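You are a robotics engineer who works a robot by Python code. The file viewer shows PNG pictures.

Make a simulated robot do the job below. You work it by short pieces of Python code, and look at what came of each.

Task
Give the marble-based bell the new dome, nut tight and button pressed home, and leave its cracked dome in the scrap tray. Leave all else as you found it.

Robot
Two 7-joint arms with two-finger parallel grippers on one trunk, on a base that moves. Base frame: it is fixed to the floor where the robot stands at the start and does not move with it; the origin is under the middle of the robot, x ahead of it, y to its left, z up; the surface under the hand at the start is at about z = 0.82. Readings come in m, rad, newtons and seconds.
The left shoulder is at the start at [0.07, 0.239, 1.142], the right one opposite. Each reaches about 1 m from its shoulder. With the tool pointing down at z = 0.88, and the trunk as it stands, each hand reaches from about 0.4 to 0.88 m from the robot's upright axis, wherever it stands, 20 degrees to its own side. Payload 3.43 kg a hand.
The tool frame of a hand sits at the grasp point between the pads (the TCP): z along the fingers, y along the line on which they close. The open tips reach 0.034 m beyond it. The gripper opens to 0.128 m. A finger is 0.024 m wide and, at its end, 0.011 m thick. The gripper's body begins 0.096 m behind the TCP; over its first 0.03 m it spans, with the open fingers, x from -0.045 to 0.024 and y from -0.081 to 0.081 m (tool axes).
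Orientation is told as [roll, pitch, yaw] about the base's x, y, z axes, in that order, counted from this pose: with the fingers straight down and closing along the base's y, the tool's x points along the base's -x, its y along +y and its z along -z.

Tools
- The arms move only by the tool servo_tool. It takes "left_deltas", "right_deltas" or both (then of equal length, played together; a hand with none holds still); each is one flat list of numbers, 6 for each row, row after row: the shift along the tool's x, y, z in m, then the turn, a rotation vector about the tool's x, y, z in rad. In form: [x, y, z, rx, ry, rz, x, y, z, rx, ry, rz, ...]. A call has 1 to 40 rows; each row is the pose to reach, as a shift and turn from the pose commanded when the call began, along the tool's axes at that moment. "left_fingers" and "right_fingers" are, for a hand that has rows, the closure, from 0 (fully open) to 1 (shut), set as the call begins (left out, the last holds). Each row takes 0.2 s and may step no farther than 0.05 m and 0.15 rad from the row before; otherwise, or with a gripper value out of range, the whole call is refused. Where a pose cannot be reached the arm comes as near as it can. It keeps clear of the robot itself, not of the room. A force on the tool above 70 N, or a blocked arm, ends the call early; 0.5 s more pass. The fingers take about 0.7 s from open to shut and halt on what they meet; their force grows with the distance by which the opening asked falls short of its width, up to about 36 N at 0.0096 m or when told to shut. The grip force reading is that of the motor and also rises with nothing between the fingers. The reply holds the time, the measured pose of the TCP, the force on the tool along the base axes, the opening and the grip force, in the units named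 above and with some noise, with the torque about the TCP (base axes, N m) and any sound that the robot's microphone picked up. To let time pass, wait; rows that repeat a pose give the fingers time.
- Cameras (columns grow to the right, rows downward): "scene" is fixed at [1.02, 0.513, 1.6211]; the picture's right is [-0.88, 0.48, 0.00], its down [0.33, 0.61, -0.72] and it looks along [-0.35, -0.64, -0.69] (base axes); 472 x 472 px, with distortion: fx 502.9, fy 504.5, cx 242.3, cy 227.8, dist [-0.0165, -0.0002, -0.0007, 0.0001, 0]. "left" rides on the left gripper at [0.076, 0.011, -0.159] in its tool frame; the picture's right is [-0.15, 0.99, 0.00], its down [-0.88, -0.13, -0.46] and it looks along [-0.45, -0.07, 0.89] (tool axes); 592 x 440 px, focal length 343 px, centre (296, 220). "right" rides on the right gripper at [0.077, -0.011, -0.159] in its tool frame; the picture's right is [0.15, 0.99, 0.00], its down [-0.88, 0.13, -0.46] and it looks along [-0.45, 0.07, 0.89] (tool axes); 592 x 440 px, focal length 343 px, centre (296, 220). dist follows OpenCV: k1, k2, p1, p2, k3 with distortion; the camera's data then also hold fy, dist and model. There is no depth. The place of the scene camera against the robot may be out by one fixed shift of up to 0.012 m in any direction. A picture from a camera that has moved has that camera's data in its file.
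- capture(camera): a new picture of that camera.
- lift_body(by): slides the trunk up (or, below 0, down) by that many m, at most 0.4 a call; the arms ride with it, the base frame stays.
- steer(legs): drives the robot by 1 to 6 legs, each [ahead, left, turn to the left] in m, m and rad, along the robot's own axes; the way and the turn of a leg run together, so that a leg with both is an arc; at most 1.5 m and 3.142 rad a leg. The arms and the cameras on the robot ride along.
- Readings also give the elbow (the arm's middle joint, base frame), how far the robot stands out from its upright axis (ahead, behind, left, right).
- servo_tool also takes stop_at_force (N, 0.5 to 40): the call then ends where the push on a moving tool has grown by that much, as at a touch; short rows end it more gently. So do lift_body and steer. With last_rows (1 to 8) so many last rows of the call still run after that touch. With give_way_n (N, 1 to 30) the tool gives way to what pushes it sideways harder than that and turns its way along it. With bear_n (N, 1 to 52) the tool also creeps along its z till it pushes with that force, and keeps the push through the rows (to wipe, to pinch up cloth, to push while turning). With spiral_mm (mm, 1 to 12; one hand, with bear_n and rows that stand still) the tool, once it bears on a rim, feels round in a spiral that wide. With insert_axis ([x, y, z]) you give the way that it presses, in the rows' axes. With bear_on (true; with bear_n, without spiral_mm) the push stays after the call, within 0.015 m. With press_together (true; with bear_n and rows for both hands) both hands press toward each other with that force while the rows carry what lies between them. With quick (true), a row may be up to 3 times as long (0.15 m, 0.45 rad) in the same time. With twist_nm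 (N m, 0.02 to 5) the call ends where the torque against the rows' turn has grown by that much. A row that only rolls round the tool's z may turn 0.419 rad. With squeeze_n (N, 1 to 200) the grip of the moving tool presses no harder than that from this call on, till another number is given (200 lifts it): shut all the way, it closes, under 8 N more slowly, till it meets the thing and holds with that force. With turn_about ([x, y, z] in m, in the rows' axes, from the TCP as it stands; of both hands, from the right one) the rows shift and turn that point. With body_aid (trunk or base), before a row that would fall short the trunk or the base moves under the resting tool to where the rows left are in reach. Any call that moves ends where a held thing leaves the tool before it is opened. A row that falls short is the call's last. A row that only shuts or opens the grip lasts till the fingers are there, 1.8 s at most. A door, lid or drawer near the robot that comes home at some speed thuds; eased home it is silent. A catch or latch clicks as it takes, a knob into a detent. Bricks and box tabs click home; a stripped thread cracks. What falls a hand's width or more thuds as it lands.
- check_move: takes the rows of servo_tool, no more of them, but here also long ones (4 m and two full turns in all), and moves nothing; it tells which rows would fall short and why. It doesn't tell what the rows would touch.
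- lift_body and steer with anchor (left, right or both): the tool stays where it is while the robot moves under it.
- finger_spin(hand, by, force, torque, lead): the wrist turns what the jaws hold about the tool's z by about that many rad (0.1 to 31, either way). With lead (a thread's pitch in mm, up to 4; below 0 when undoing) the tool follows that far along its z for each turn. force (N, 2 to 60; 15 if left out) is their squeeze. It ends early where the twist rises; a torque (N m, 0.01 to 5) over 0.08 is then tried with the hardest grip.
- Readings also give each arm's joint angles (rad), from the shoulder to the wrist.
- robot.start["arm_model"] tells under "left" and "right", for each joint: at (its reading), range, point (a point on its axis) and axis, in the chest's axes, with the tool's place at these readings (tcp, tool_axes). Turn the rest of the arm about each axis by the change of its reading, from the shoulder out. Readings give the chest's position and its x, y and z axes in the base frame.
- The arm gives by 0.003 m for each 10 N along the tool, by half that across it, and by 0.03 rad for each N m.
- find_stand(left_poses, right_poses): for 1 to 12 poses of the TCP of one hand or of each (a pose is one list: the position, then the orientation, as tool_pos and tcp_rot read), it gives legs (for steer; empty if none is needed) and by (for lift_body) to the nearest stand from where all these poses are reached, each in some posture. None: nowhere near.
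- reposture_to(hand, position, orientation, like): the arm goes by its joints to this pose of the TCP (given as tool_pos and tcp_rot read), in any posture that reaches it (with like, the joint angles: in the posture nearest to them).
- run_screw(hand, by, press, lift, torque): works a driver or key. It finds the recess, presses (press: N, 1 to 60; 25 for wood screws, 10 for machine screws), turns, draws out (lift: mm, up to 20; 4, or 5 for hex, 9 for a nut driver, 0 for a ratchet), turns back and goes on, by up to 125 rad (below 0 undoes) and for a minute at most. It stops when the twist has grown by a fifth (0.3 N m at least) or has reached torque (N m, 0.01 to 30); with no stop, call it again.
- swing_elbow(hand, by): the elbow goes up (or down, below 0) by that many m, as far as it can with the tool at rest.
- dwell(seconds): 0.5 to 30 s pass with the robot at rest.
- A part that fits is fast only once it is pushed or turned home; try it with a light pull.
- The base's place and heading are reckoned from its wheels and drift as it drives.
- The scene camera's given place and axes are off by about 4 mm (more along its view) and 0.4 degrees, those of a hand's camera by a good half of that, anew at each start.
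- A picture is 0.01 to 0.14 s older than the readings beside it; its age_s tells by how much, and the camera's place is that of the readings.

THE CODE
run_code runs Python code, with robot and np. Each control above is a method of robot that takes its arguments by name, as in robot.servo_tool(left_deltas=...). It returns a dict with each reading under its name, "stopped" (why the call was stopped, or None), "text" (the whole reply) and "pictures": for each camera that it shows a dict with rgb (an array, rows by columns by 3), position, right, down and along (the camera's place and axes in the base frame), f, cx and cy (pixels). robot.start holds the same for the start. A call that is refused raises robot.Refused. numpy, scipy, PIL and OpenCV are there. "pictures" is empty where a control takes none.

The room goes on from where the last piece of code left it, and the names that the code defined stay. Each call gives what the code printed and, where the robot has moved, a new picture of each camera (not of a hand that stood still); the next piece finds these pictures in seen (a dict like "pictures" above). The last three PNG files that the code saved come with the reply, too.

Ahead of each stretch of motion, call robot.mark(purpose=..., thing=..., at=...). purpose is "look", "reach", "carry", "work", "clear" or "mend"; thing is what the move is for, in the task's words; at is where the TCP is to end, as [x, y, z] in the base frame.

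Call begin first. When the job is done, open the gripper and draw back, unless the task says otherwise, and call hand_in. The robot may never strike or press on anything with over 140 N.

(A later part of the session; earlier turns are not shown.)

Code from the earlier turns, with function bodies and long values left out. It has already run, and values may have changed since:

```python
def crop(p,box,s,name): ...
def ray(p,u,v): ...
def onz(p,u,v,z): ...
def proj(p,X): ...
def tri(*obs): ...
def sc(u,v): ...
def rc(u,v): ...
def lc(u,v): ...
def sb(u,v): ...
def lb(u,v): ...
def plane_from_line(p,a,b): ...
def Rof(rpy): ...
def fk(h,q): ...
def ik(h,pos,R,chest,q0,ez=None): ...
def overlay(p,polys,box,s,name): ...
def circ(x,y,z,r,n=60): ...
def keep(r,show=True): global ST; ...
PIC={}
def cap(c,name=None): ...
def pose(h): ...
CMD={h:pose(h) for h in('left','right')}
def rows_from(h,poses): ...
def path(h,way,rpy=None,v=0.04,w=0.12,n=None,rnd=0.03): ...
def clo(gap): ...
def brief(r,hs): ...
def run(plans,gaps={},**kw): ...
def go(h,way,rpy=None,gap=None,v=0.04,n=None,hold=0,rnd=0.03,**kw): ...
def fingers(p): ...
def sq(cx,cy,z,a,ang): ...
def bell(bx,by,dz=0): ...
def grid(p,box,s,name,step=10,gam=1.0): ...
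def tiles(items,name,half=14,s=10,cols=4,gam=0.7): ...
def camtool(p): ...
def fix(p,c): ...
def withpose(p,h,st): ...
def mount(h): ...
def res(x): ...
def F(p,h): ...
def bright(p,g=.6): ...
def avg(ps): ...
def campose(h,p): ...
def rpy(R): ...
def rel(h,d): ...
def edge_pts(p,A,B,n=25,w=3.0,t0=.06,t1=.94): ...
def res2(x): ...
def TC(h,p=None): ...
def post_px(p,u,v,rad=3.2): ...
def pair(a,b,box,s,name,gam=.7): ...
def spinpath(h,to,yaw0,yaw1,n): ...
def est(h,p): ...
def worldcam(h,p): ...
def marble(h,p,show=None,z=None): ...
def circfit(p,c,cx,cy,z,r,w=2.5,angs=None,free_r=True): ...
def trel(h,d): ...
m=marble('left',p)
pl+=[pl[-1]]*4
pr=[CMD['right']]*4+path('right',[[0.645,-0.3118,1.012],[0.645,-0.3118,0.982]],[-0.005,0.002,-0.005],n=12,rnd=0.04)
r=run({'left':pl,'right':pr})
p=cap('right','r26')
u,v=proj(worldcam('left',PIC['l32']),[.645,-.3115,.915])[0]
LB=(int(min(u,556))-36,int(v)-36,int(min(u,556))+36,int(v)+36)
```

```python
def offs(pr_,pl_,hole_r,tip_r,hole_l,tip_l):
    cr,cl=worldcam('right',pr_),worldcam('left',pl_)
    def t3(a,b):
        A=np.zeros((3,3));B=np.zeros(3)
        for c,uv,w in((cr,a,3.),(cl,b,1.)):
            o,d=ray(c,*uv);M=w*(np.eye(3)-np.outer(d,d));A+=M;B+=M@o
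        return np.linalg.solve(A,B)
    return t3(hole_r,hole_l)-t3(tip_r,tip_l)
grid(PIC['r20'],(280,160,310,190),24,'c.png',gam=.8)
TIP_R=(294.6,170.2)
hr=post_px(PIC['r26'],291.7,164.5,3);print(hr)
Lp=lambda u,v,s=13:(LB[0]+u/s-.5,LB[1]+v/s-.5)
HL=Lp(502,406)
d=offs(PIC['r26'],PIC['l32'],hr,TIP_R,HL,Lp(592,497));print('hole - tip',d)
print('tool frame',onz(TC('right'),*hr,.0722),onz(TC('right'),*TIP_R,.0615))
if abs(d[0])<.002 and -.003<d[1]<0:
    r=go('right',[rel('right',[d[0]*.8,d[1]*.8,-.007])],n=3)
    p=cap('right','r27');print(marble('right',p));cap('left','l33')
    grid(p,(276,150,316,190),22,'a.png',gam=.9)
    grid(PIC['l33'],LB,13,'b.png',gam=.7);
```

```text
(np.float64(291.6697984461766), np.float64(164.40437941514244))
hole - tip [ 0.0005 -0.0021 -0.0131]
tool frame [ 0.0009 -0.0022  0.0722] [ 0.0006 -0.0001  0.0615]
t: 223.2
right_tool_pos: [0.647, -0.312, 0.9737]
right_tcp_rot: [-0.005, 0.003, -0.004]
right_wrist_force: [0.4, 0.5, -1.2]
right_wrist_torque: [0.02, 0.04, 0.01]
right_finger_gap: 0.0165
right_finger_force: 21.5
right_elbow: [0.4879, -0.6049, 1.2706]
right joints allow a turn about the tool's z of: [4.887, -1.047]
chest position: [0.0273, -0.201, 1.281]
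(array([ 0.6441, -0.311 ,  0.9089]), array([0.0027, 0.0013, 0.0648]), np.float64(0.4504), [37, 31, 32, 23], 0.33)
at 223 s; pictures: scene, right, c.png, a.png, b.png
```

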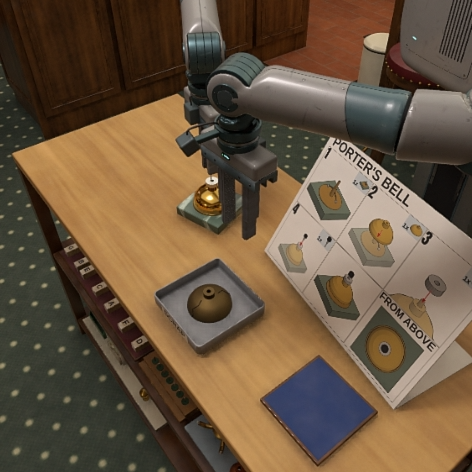

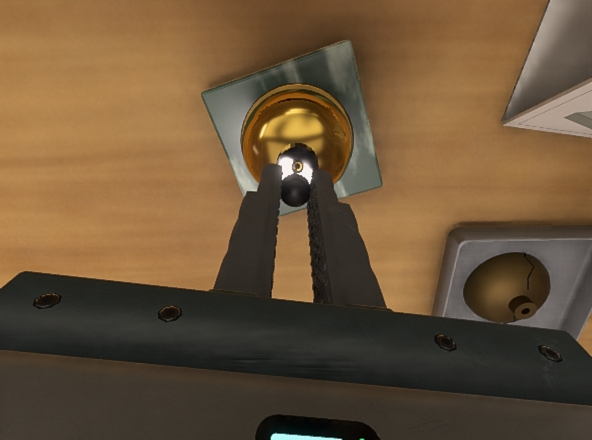

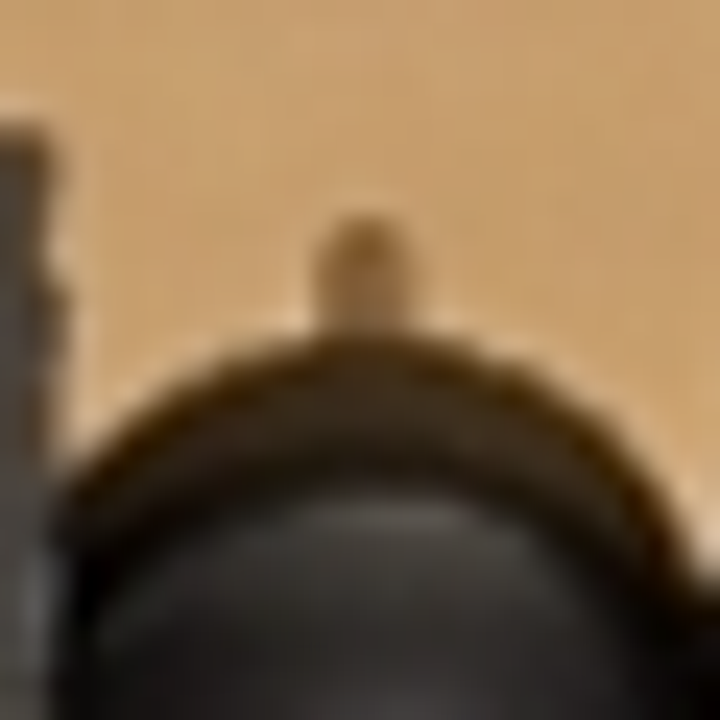

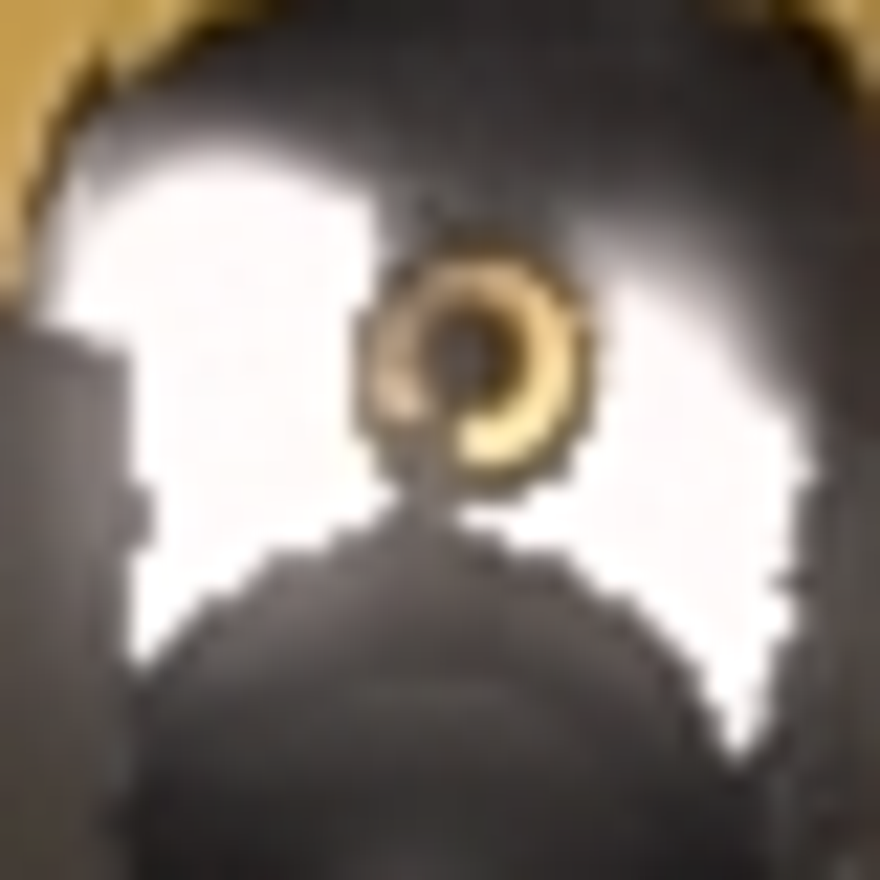

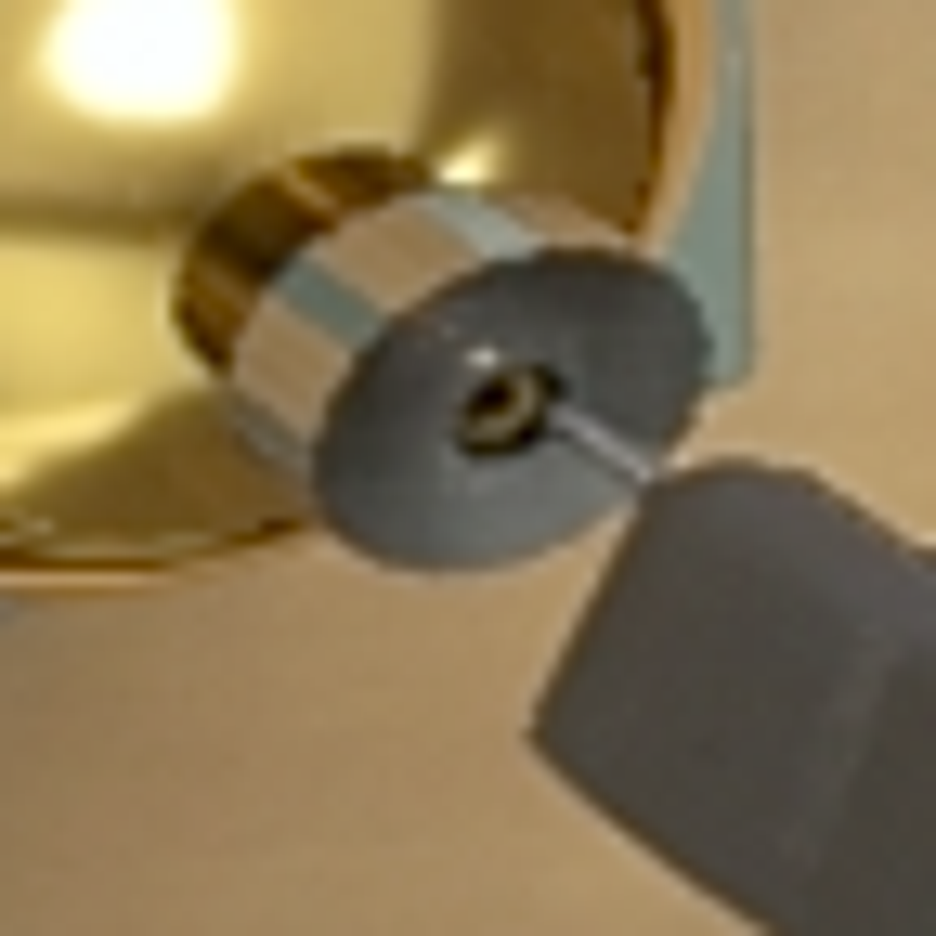

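```python
import time
time.sleep(1.0)
p=cap('right','r28');m=marble('right',p);print(m);pl_=cap('left','l34')
TIP_R=(294.7,170.3)
hr=post_px(p,297,165.7,3);print(hr,post_px(PIC['r27'],297,165.7,3))
d=offs(p,pl_,hr,TIP_R,Lp(498,402),Lp(548,408));print('hole - tip',d)
a,b=onz(TC('right'),*hr,m[1][2]),onz(TC('right'),*TIP_R,.0605);print(a,b)
e=(a-b)[:2]*.65
r=go('right',[trel('right',[e[0],e[1],0.0005])],n=2)
p=cap('right','r29');m=marble('right',p);print(m);cap('left','l35')
grid(p,(276,150,316,190),22,'a.png',gam=.9)
grid(PIC['l35'],LB,13,'b.png',gam=.7);
```

```text
(array([ 0.644, -0.311,  0.909]), array([0.0028, 0.0013, 0.0647]), np.float64(0.4499), [39, 30, 32, 23], 0.32)
(np.float64(297.0979024366297), np.float64(165.59086174629778)) (np.float64(297.08568217834625), np.float64(165.59613145042061))
hole - tip [-0.0021  0.0012 -0.0038]
[0.003  0.0013 0.0647] [ 0.0008 -0.0001  0.0605]
t: 223.8
right_tool_pos: [0.6448, -0.3136, 0.9741]
right_tcp_rot: [-0.006, 0.002, -0.006]
right_wrist_force: [0.1, -0.4, -0.6]
right_wrist_torque: [-0.01, -0.01, -0.01]
right_finger_gap: 0.0165
right_finger_force: 21.3
right_elbow: [0.4843, -0.607, 1.2666]
right joints allow a turn about the tool's z of: [4.887, -1.047]
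chest position: [0.0273, -0.201, 1.281]
(array([ 0.6431, -0.3128,  0.9096]), array([0.0016, 0.0011, 0.0645]), np.float64(0.4477), [39, 30, 32, 24], 0.35)
at 224 s; pictures: scene, a.png, b.png
```

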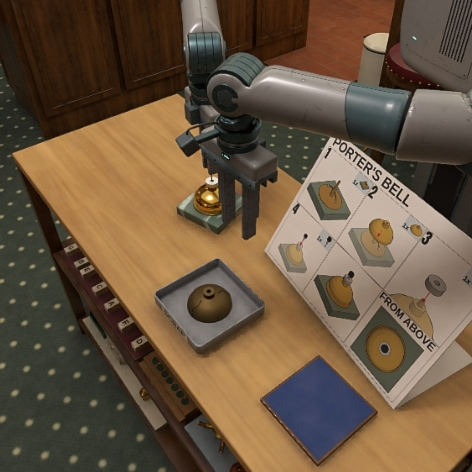

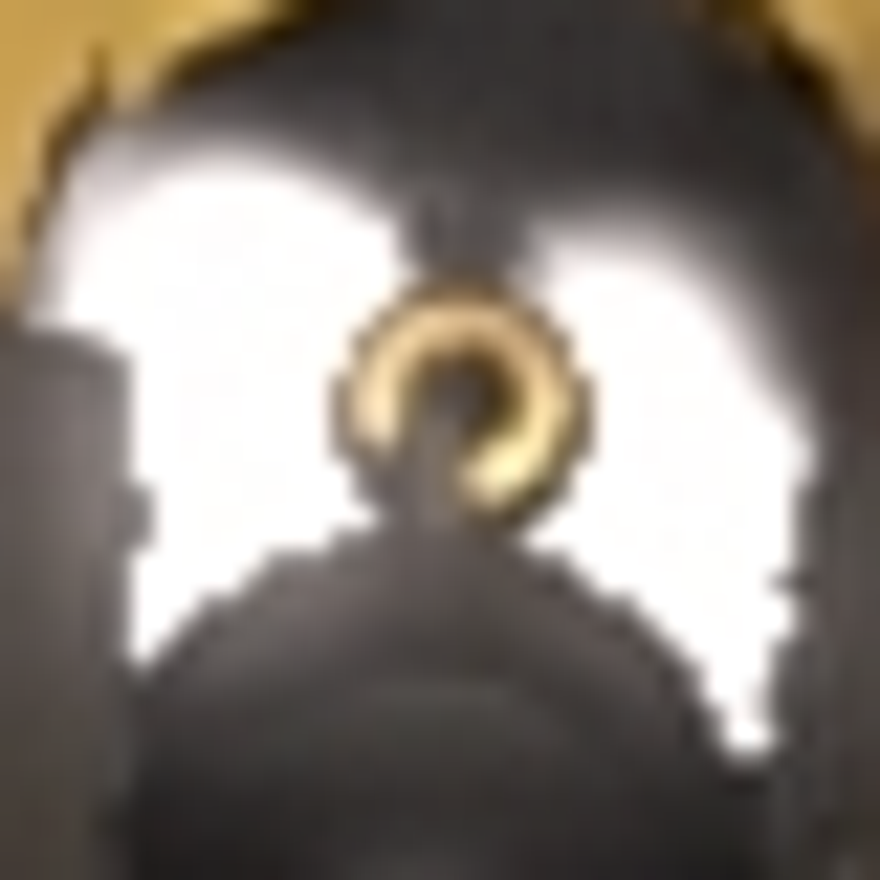

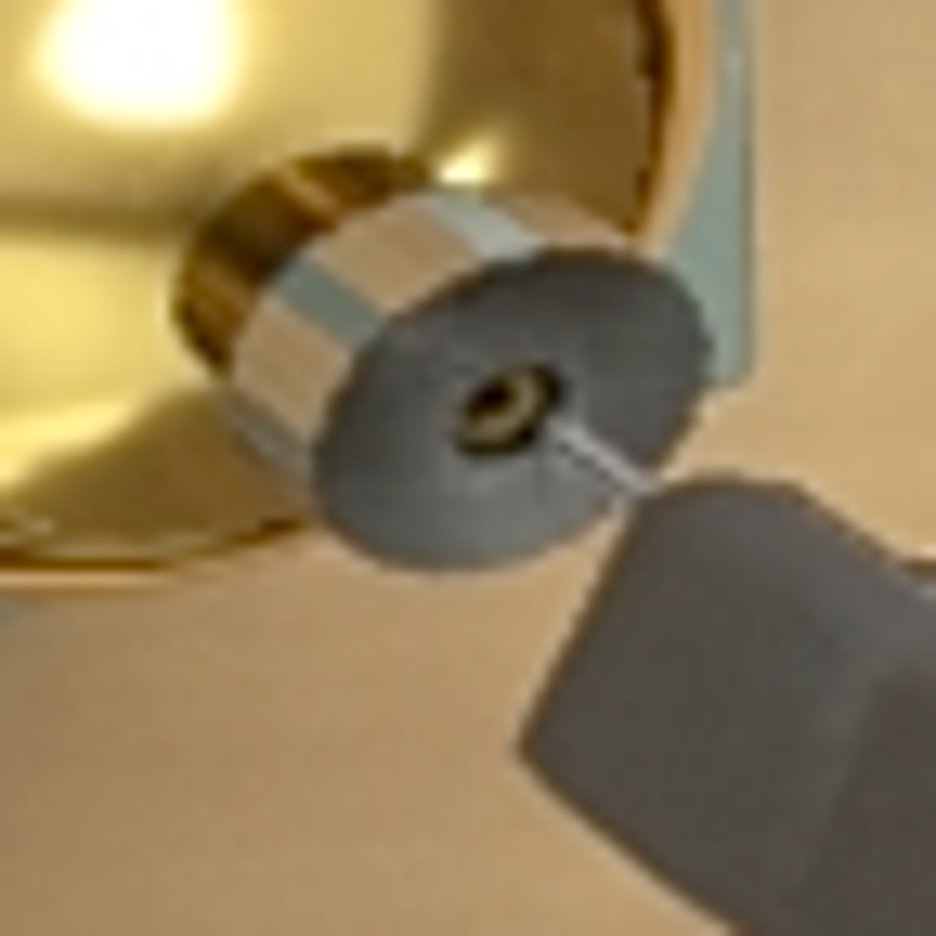

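```python
hr=(276+462/22-.5,150+402/22-.5)
a,b=onz(TC('right'),*hr,.0645),onz(TC('right'),*TIP_R,.0607);print(a,b,offs(PIC['r29'],PIC['l35'],hr,TIP_R,Lp(498,402),Lp(541,421)))
e=(a-b)[:2]*.9
r=go('right',[trel('right',[e[0],e[1],0.0018])],n=2)
p=cap('right','r30');m=marble('right',p);print(m);cap('left','l36')
grid(p,(276,150,316,190),22,'a.png',gam=.9)
grid(PIC['l36'],LB,13,'b.png',gam=.7);
```

```text
[0.0014 0.0011 0.0645] [ 0.0008 -0.      0.0607] [-0.0007  0.0011 -0.0036]
t: 224.6
right_tool_pos: [0.6445, -0.3102, 0.9725]
right_tcp_rot: [-0.006, 0.002, -0.006]
right_wrist_force: [-0.1, 0.3, 0.1]
right_wrist_torque: [0.02, 0.01, 0.06]
right_finger_gap: 0.0165
right_finger_force: 21.8
right_elbow: [0.4891, -0.6078, 1.2654]
right joints allow a turn about the tool's z of: [4.887, -1.047]
chest position: [0.0273, -0.2009, 1.281]
(array([ 0.6439, -0.3114,  0.91  ]), array([ 0.0005, -0.0009,  0.0625]), np.float64(0.4488), [37, 33, 32, 21], 0.37)
at 225 s; pictures: scene, a.png, b.png
```

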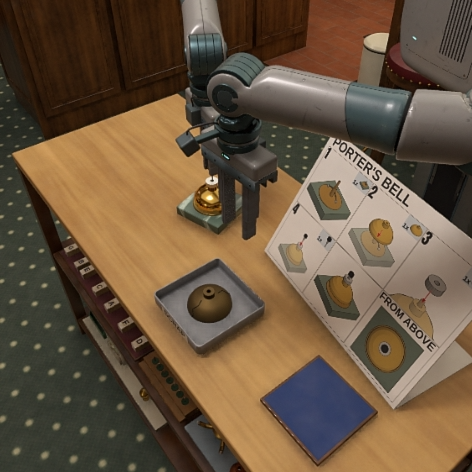

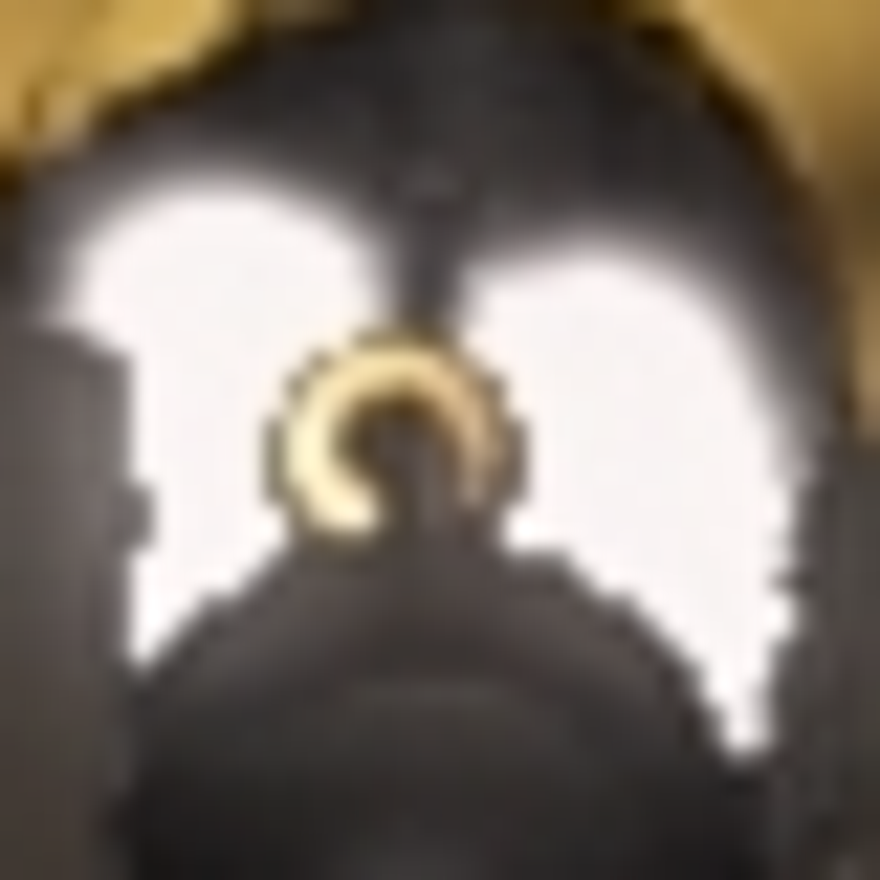

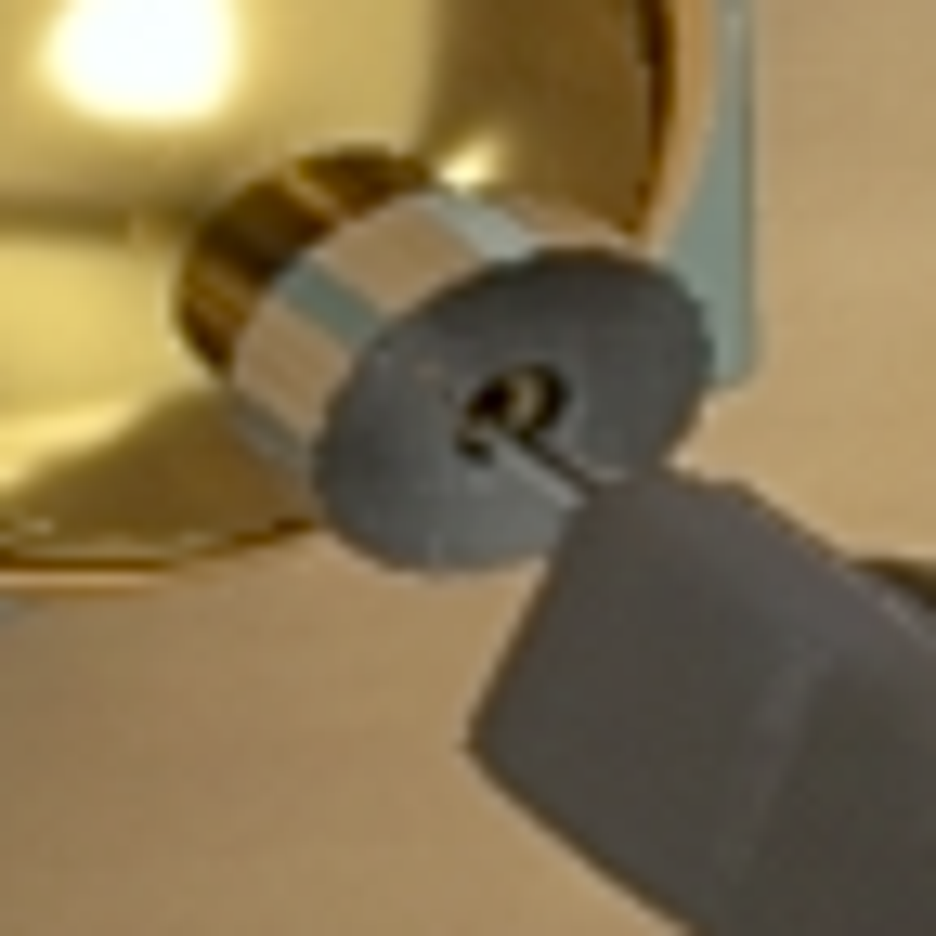

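```python
a=trel('right',[-.00035,-.0006,.0005]);b=a+np.array([0,0,-.0095])
ps=[(a+(b-a)*k/7,CMD['right'][1]) for k in range(8)]
r=run({'right':ps},stop_at_force=3)
p=cap('right','r31');m=marble('right',p);print(m);cap('left','l37')
pair(PIC['r5'],p,(266,140,326,215),11,'a.png',gam=.8)
grid(PIC['l37'],LB,13,'b.png',gam=.7);
```

```text
t: 226.5
right_tool_pos: [0.6436, -0.3121, 0.9618]
right_tcp_rot: [-0.006, -0.002, -0.006]
right_wrist_force: [1.8, 0.1, 0.3]
right_wrist_torque: [0.0, -0.12, 0.02]
right_finger_gap: 0.0165
right_finger_force: 20.9
right_elbow: [0.4848, -0.6061, 1.2605]
right joints allow a turn about the tool's z of: [4.887, -1.047]
chest position: [0.0275, -0.2009, 1.281]
(array([ 0.643 , -0.3122,  0.9095]), array([0.0007, 0.0002, 0.0523]), np.float64(0.4489), [40, 33, 32, 21], 0.36)
at 226 s; pictures: scene, right, a.png, b.png
```

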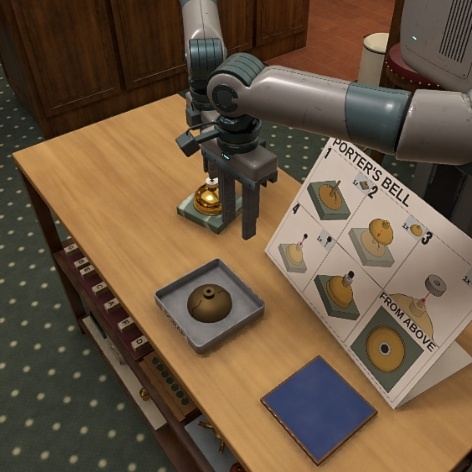

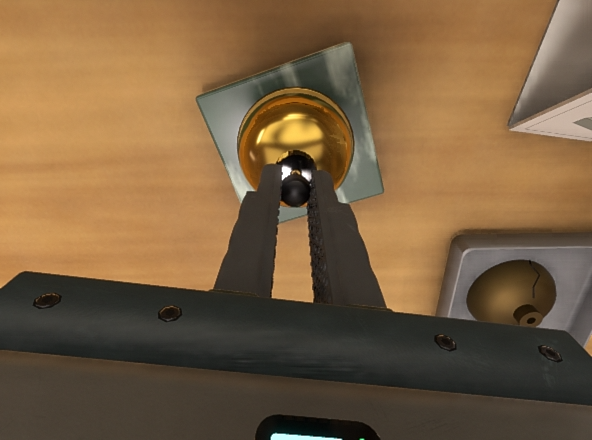

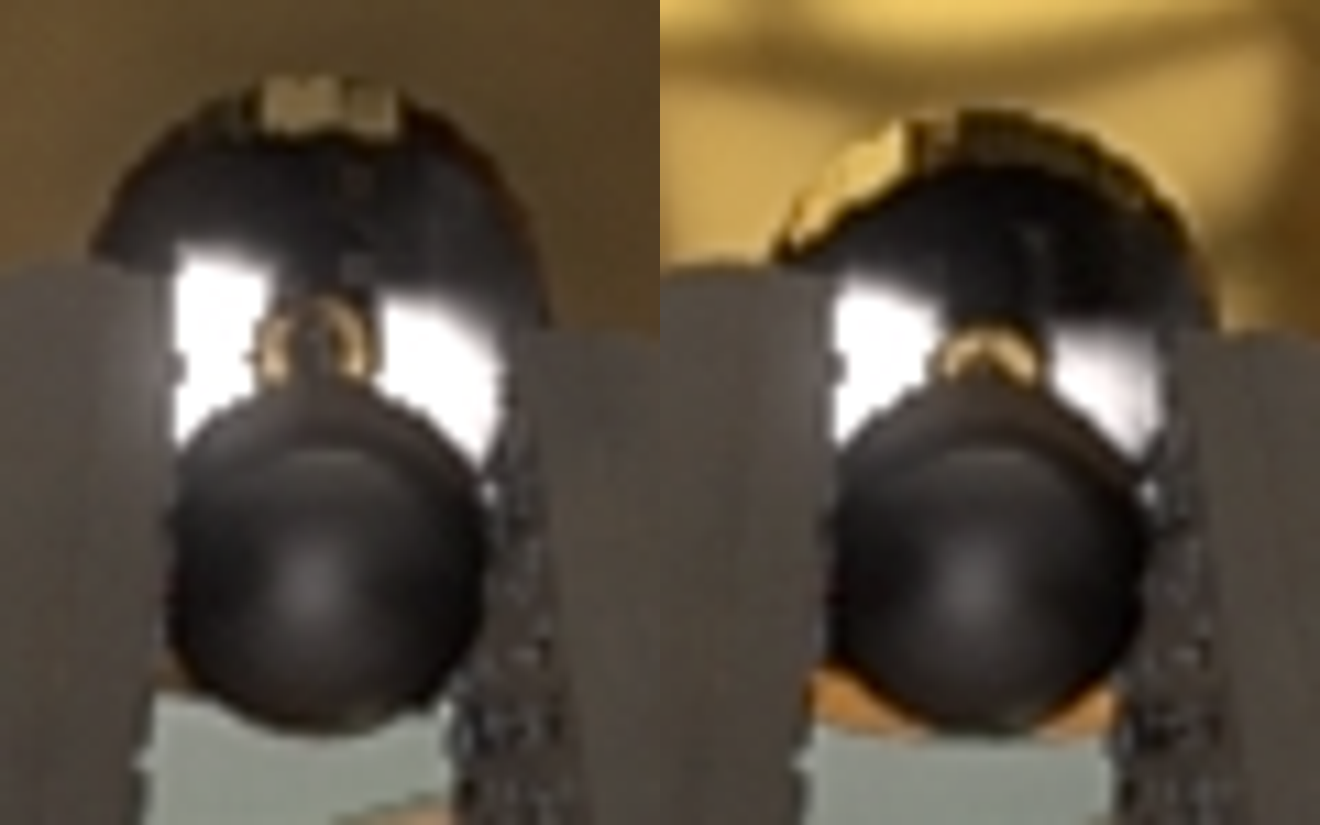

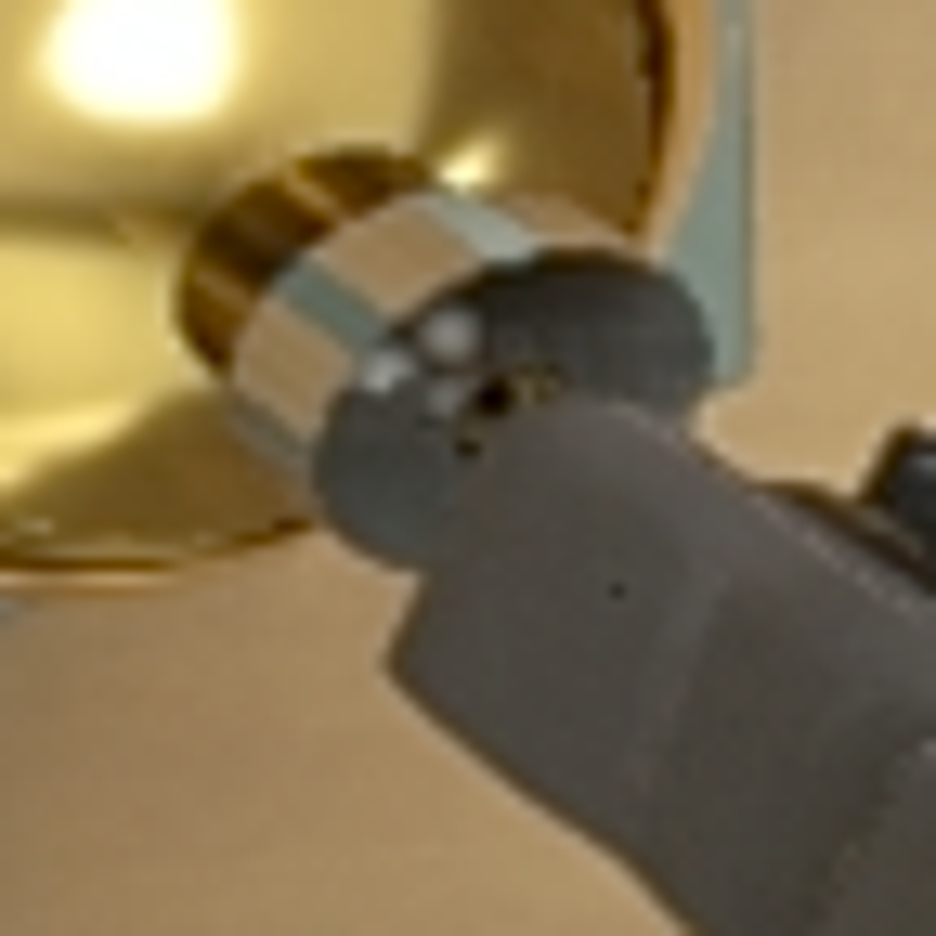

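```python
robot.mark(purpose="work",thing="the bell's button",at=[0.6442,-0.312,0.95])
a=rel('right',[.0005,0,-.002]);b=a+np.array([0,0,-.015])
ps=[(a+(b-a)*k/11,CMD['right'][1]) for k in range(12)]
r=run({'right':ps},stop_at_force=14)
p=cap('right','r32');m=marble('right',p);print(m);cap('left','l38')
pair(PIC['r4'],p,(266,140,326,215),11,'a.png',gam=.8)
```

```text
t: 229.3
right_tool_pos: [0.6453, -0.3113, 0.9504]
right_tcp_rot: [-0.006, 0.002, -0.005]
right_wrist_force: [-0.6, -1.1, 10.3]
right_wrist_torque: [-0.08, 0.03, 0.01]
right_finger_gap: 0.0165
right_finger_force: 20.9
right_elbow: [0.4881, -0.604, 1.2552]
right joints allow a turn about the tool's z of: [4.887, -1.047]
chest position: [0.0252, -0.201, 1.2824]
heard: snap
(array([ 0.6436, -0.3117,  0.9098]), array([ 0.0016, -0.0001,  0.0406]), np.float64(0.4504), [37, 31, 32, 21], 0.33)
at 229 s; pictures: scene, right, a.png
```

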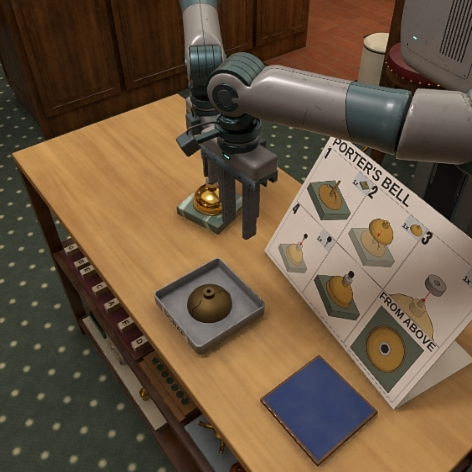

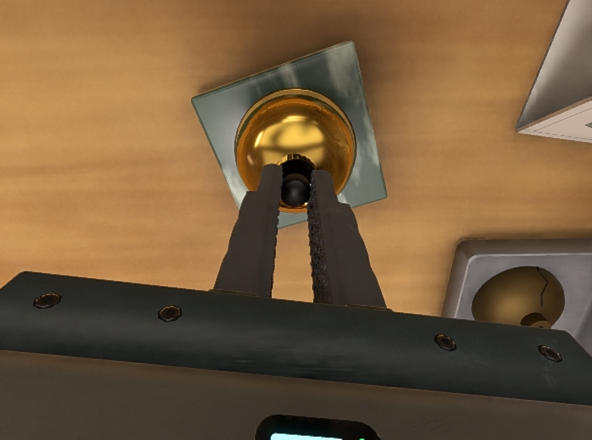

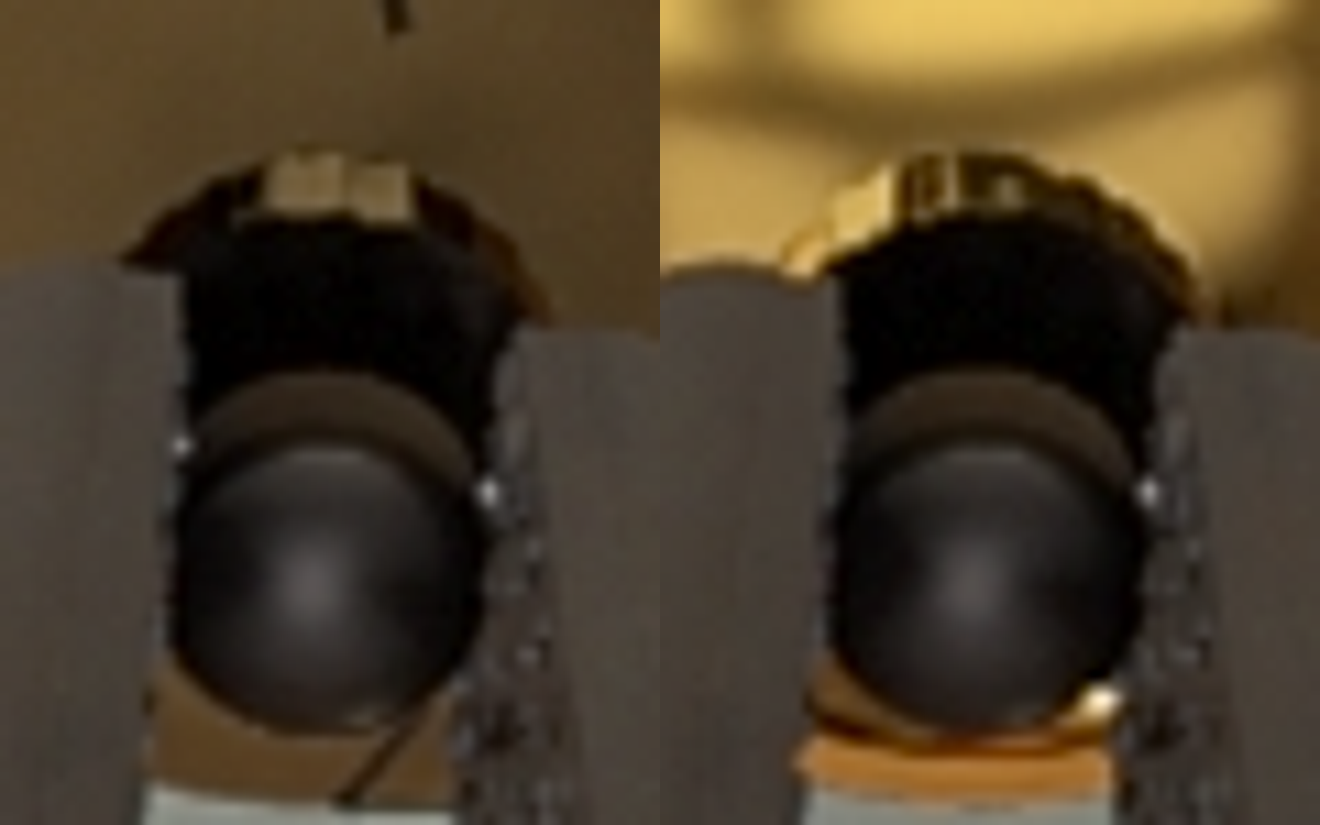

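```python
r=go('right',[rel('right',[0,0,.0028])],n=3,hold=3)
fz=r['right_mean force'][2]
for i in range(2):
    if fz<-1.0 or 'pop' in r['text']: break
    r=go('right',[rel('right',[0,0,min(.0008,(fz+1.6)*.0003)])],n=1,hold=3);fz=r['right_mean force'][2]
p=cap('right','r33');print(fz,marble('right',p))
```

```text
t: 230.5
right_tool_pos: [0.6453, -0.3114, 0.9504]
right_tcp_rot: [-0.004, 0.002, -0.007]
right_wrist_force: [-2.0, 3.2, 6.9]
right_mean force: [-1.21, 1.28, 6.1]
right_wrist_torque: [0.0, 0.01, -0.02]
right_finger_gap: 0.0165
right_finger_force: 20.9
right_elbow: [0.4838, -0.6053, 1.252]
right joints allow a turn about the tool's z of: [4.887, -1.047]
chest position: [0.0254, -0.2005, 1.2823]
t: 231.4
right_tool_pos: [0.6453, -0.3114, 0.9504]
right_tcp_rot: [-0.004, 0.002, -0.007]
right_wrist_force: [0.3, 3.5, 6.5]
right_mean force: [-1.3, 1.84, 6.18]
right_wrist_torque: [0.01, 0.05, -0.01]
right_finger_gap: 0.0165
right_finger_force: 21.3
right_elbow: [0.4838, -0.6053, 1.252]
right joints allow a turn about the tool's z of: [4.887, -1.047]
chest position: [0.0255, -0.2005, 1.2823]
t: 232.3
right_tool_pos: [0.6453, -0.3113, 0.9504]
right_tcp_rot: [-0.006, 0.002, -0.007]
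right_wrist_force: [0.4, 0.2, 4.2]
right_mean force: [-0.22, 0.09, 4.49]
right_wrist_torque: [0.01, -0.01, 0.03]
right_finger_gap: 0.0165
right_finger_force: 20.8
right_elbow: [0.4869, -0.6032, 1.2546]
right joints allow a turn about the tool's z of: [4.887, -1.047]
chest position: [0.0258, -0.2001, 1.2819]
4.49 (array([ 0.6436, -0.3117,  0.91  ]), array([ 0.0016, -0.0002,  0.0404]), np.float64(0.4483), [38, 32, 32, 21], 0.4)
at 232 s; pictures: scene
```

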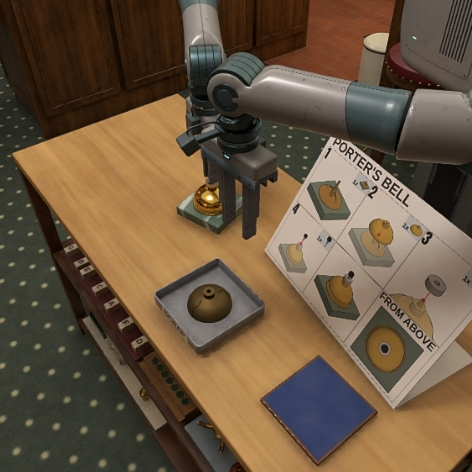

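```python
a=CMD['right'][0];ps=[(a+np.array([0,0,.003*min(k,6)/6]),CMD['right'][1]) for k in range(1,10)]
r=run({'right':ps},stop_at_force=6.5)
p=cap('right','r34');print(marble('right',p))
```

```text
t: 234.3
right_tool_pos: [0.6452, -0.3113, 0.9504]
right_tcp_rot: [-0.006, 0.001, -0.008]
right_wrist_force: [3.8, 0.3, -4.2]
right_mean force: [3.6, 0.15, -4.38]
right_wrist_torque: [0.02, -0.11, 0.0]
right_finger_gap: 0.0165
right_finger_force: 21.4
right_elbow: [0.487, -0.6047, 1.2532]
right joints allow a turn about the tool's z of: [4.887, -1.047]
chest position: [0.0288, -0.2, 1.2818]
(array([ 0.6435, -0.3117,  0.91  ]), array([ 0.0017, -0.0002,  0.0404]), np.float64(0.4466), [39, 33, 32, 21], 0.36)
at 234 s; pictures: scene
```

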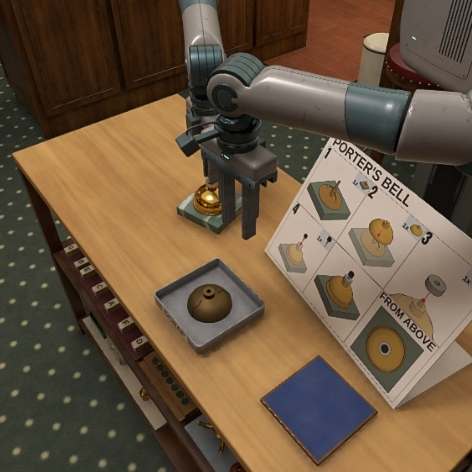

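```python
robot.mark(purpose="clear",thing="the bell's button",at=[0.58,-0.45,1.08])
r=go('right',[rel('right',[0,0,-.001])],gap=0.05,n=2)
r=go('right',[rel('right',[0,0,.06]),[0.58,-0.45,1.08]],gap=0.128,v=0.035)
p=cap('right','r35');pl_=cap('left','l39');s=cap('scene','s5')
pair(PIC['s1'],s,(130,110,472,472),2.2,'a.png',gam=1)
pair(PIC['s1'],s,(170,160,255,240),8,'b.png',gam=.8)
grid(pl_,(440,120,592,280),6,'c.png',gam=.8);
```

```text
t: 236.2
right_tool_pos: [0.6457, -0.3115, 0.9506]
right_tcp_rot: [-0.002, 0.002, -0.005]
right_wrist_force: [0.4, 0.5, 0.6]
right_wrist_torque: [0.01, -0.04, 0.01]
right_finger_gap: 0.0504
right_finger_force: 0.0
right_elbow: [0.487, -0.6047, 1.2532]
right joints allow a turn about the tool's z of: [4.887, -1.047]
chest position: [0.0267, -0.201, 1.2821]
t: 239.1
right_tool_pos: [0.5802, -0.4491, 1.0795]
right_tcp_rot: [-0.002, 0.004, -0.005]
right_wrist_force: [-0.4, 0.0, 0.1]
right_wrist_torque: [-0.03, 0.01, 0.0]
right_finger_gap: 0.128
right_finger_force: 0.1
right_elbow: [0.4015, -0.7353, 1.3231]
right joints allow a turn about the tool's z of: [5.061, -0.873]
chest position: [0.0262, -0.2013, 1.2812]
at 239 s; pictures: scene, right, a.png, b.png, c.png
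```

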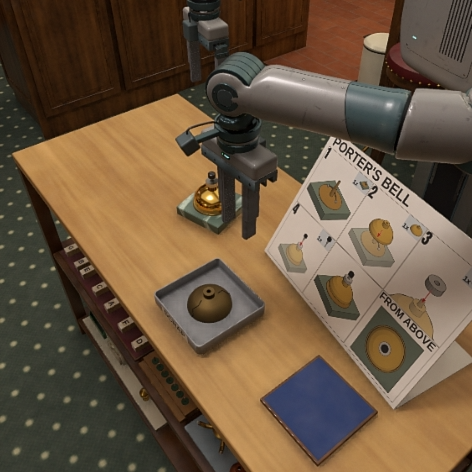

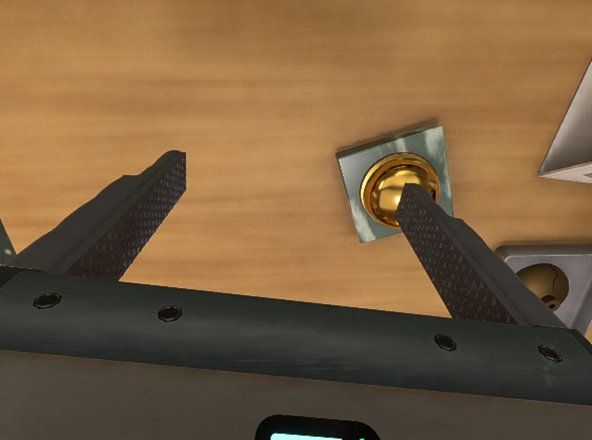

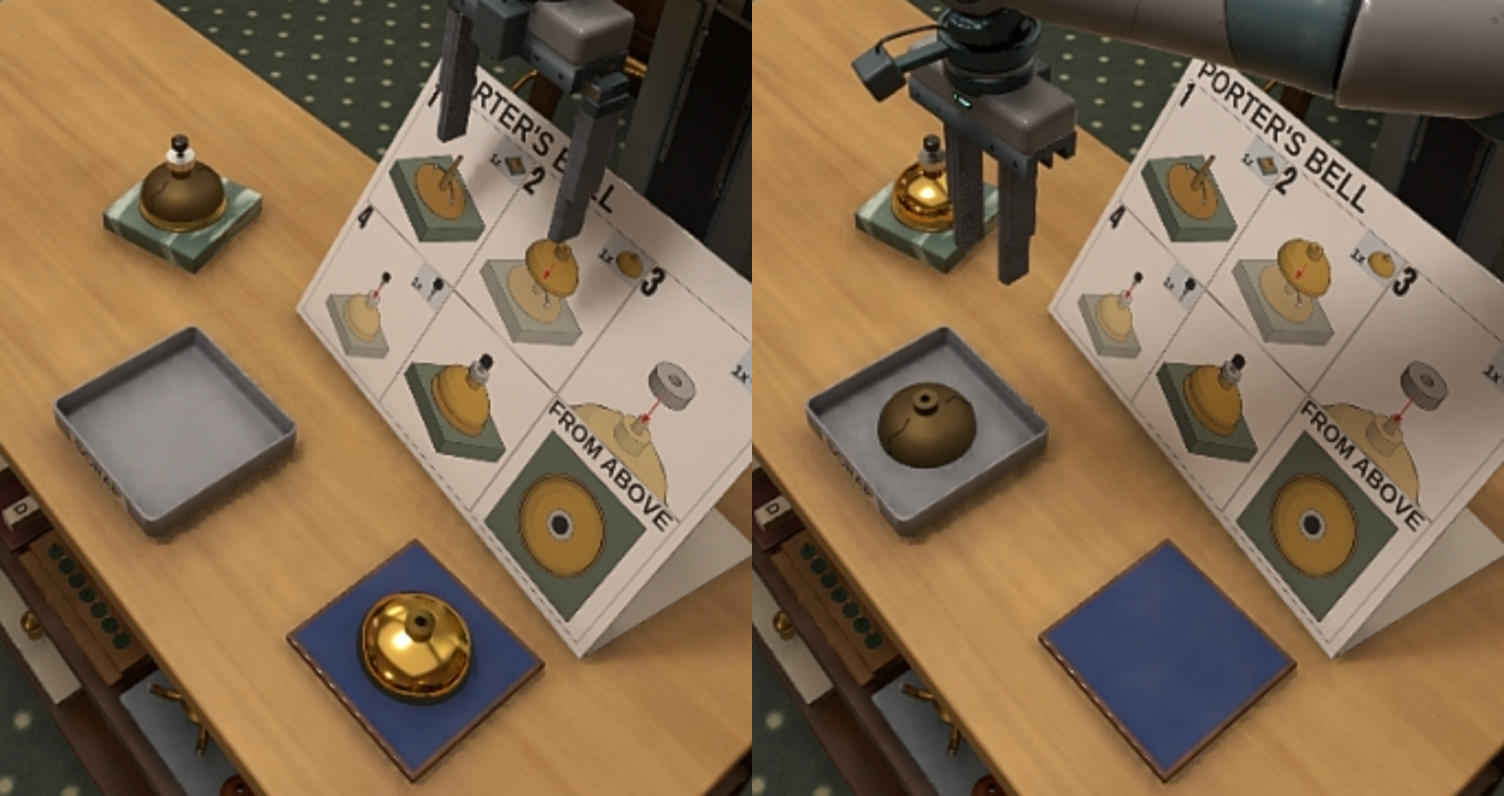

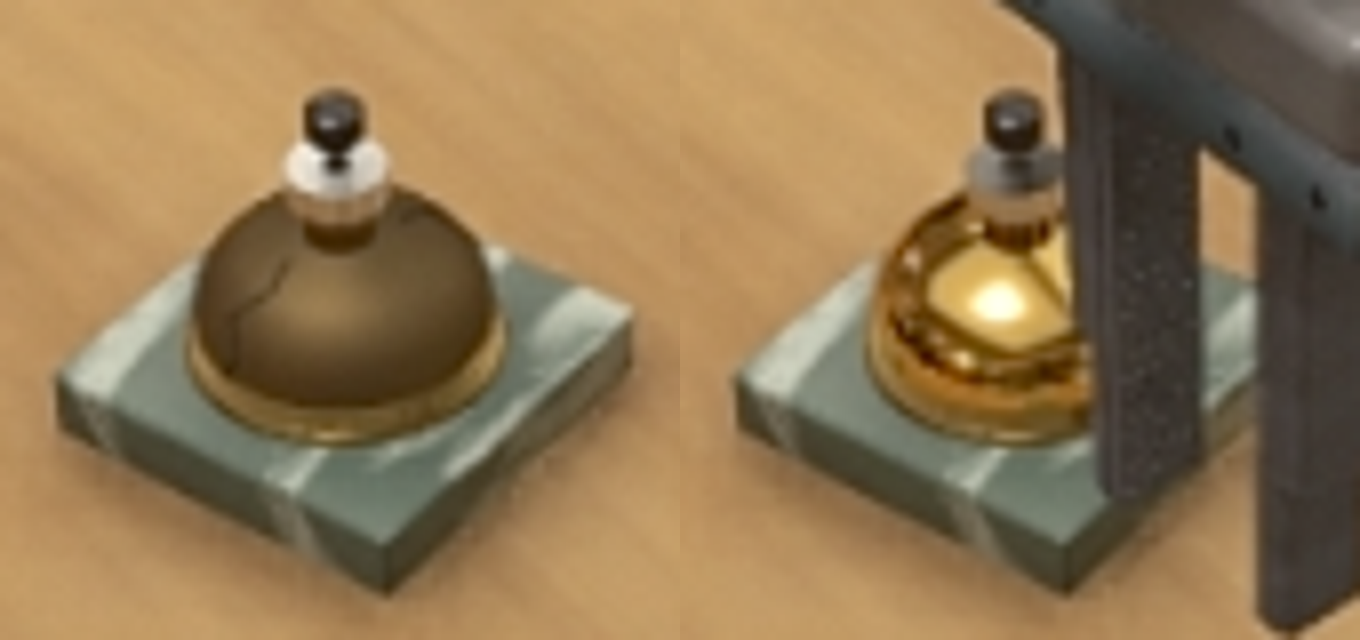

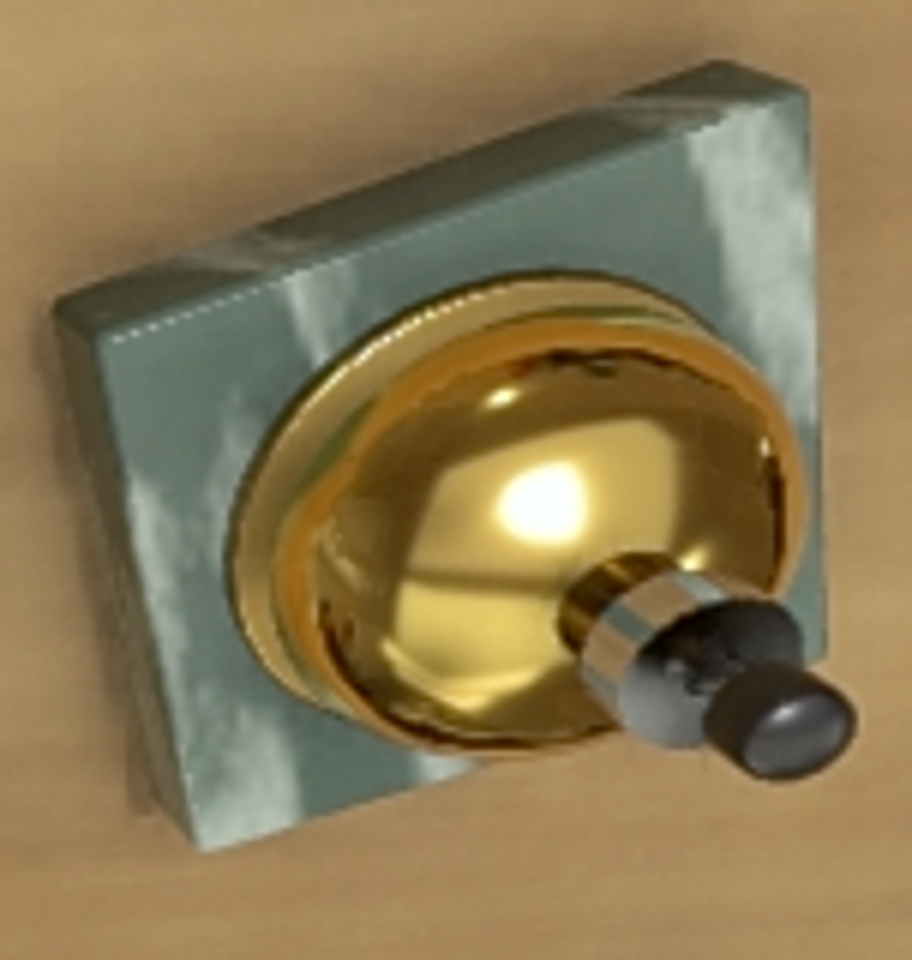

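Request:
hand_in()

```text
Handed in.
```

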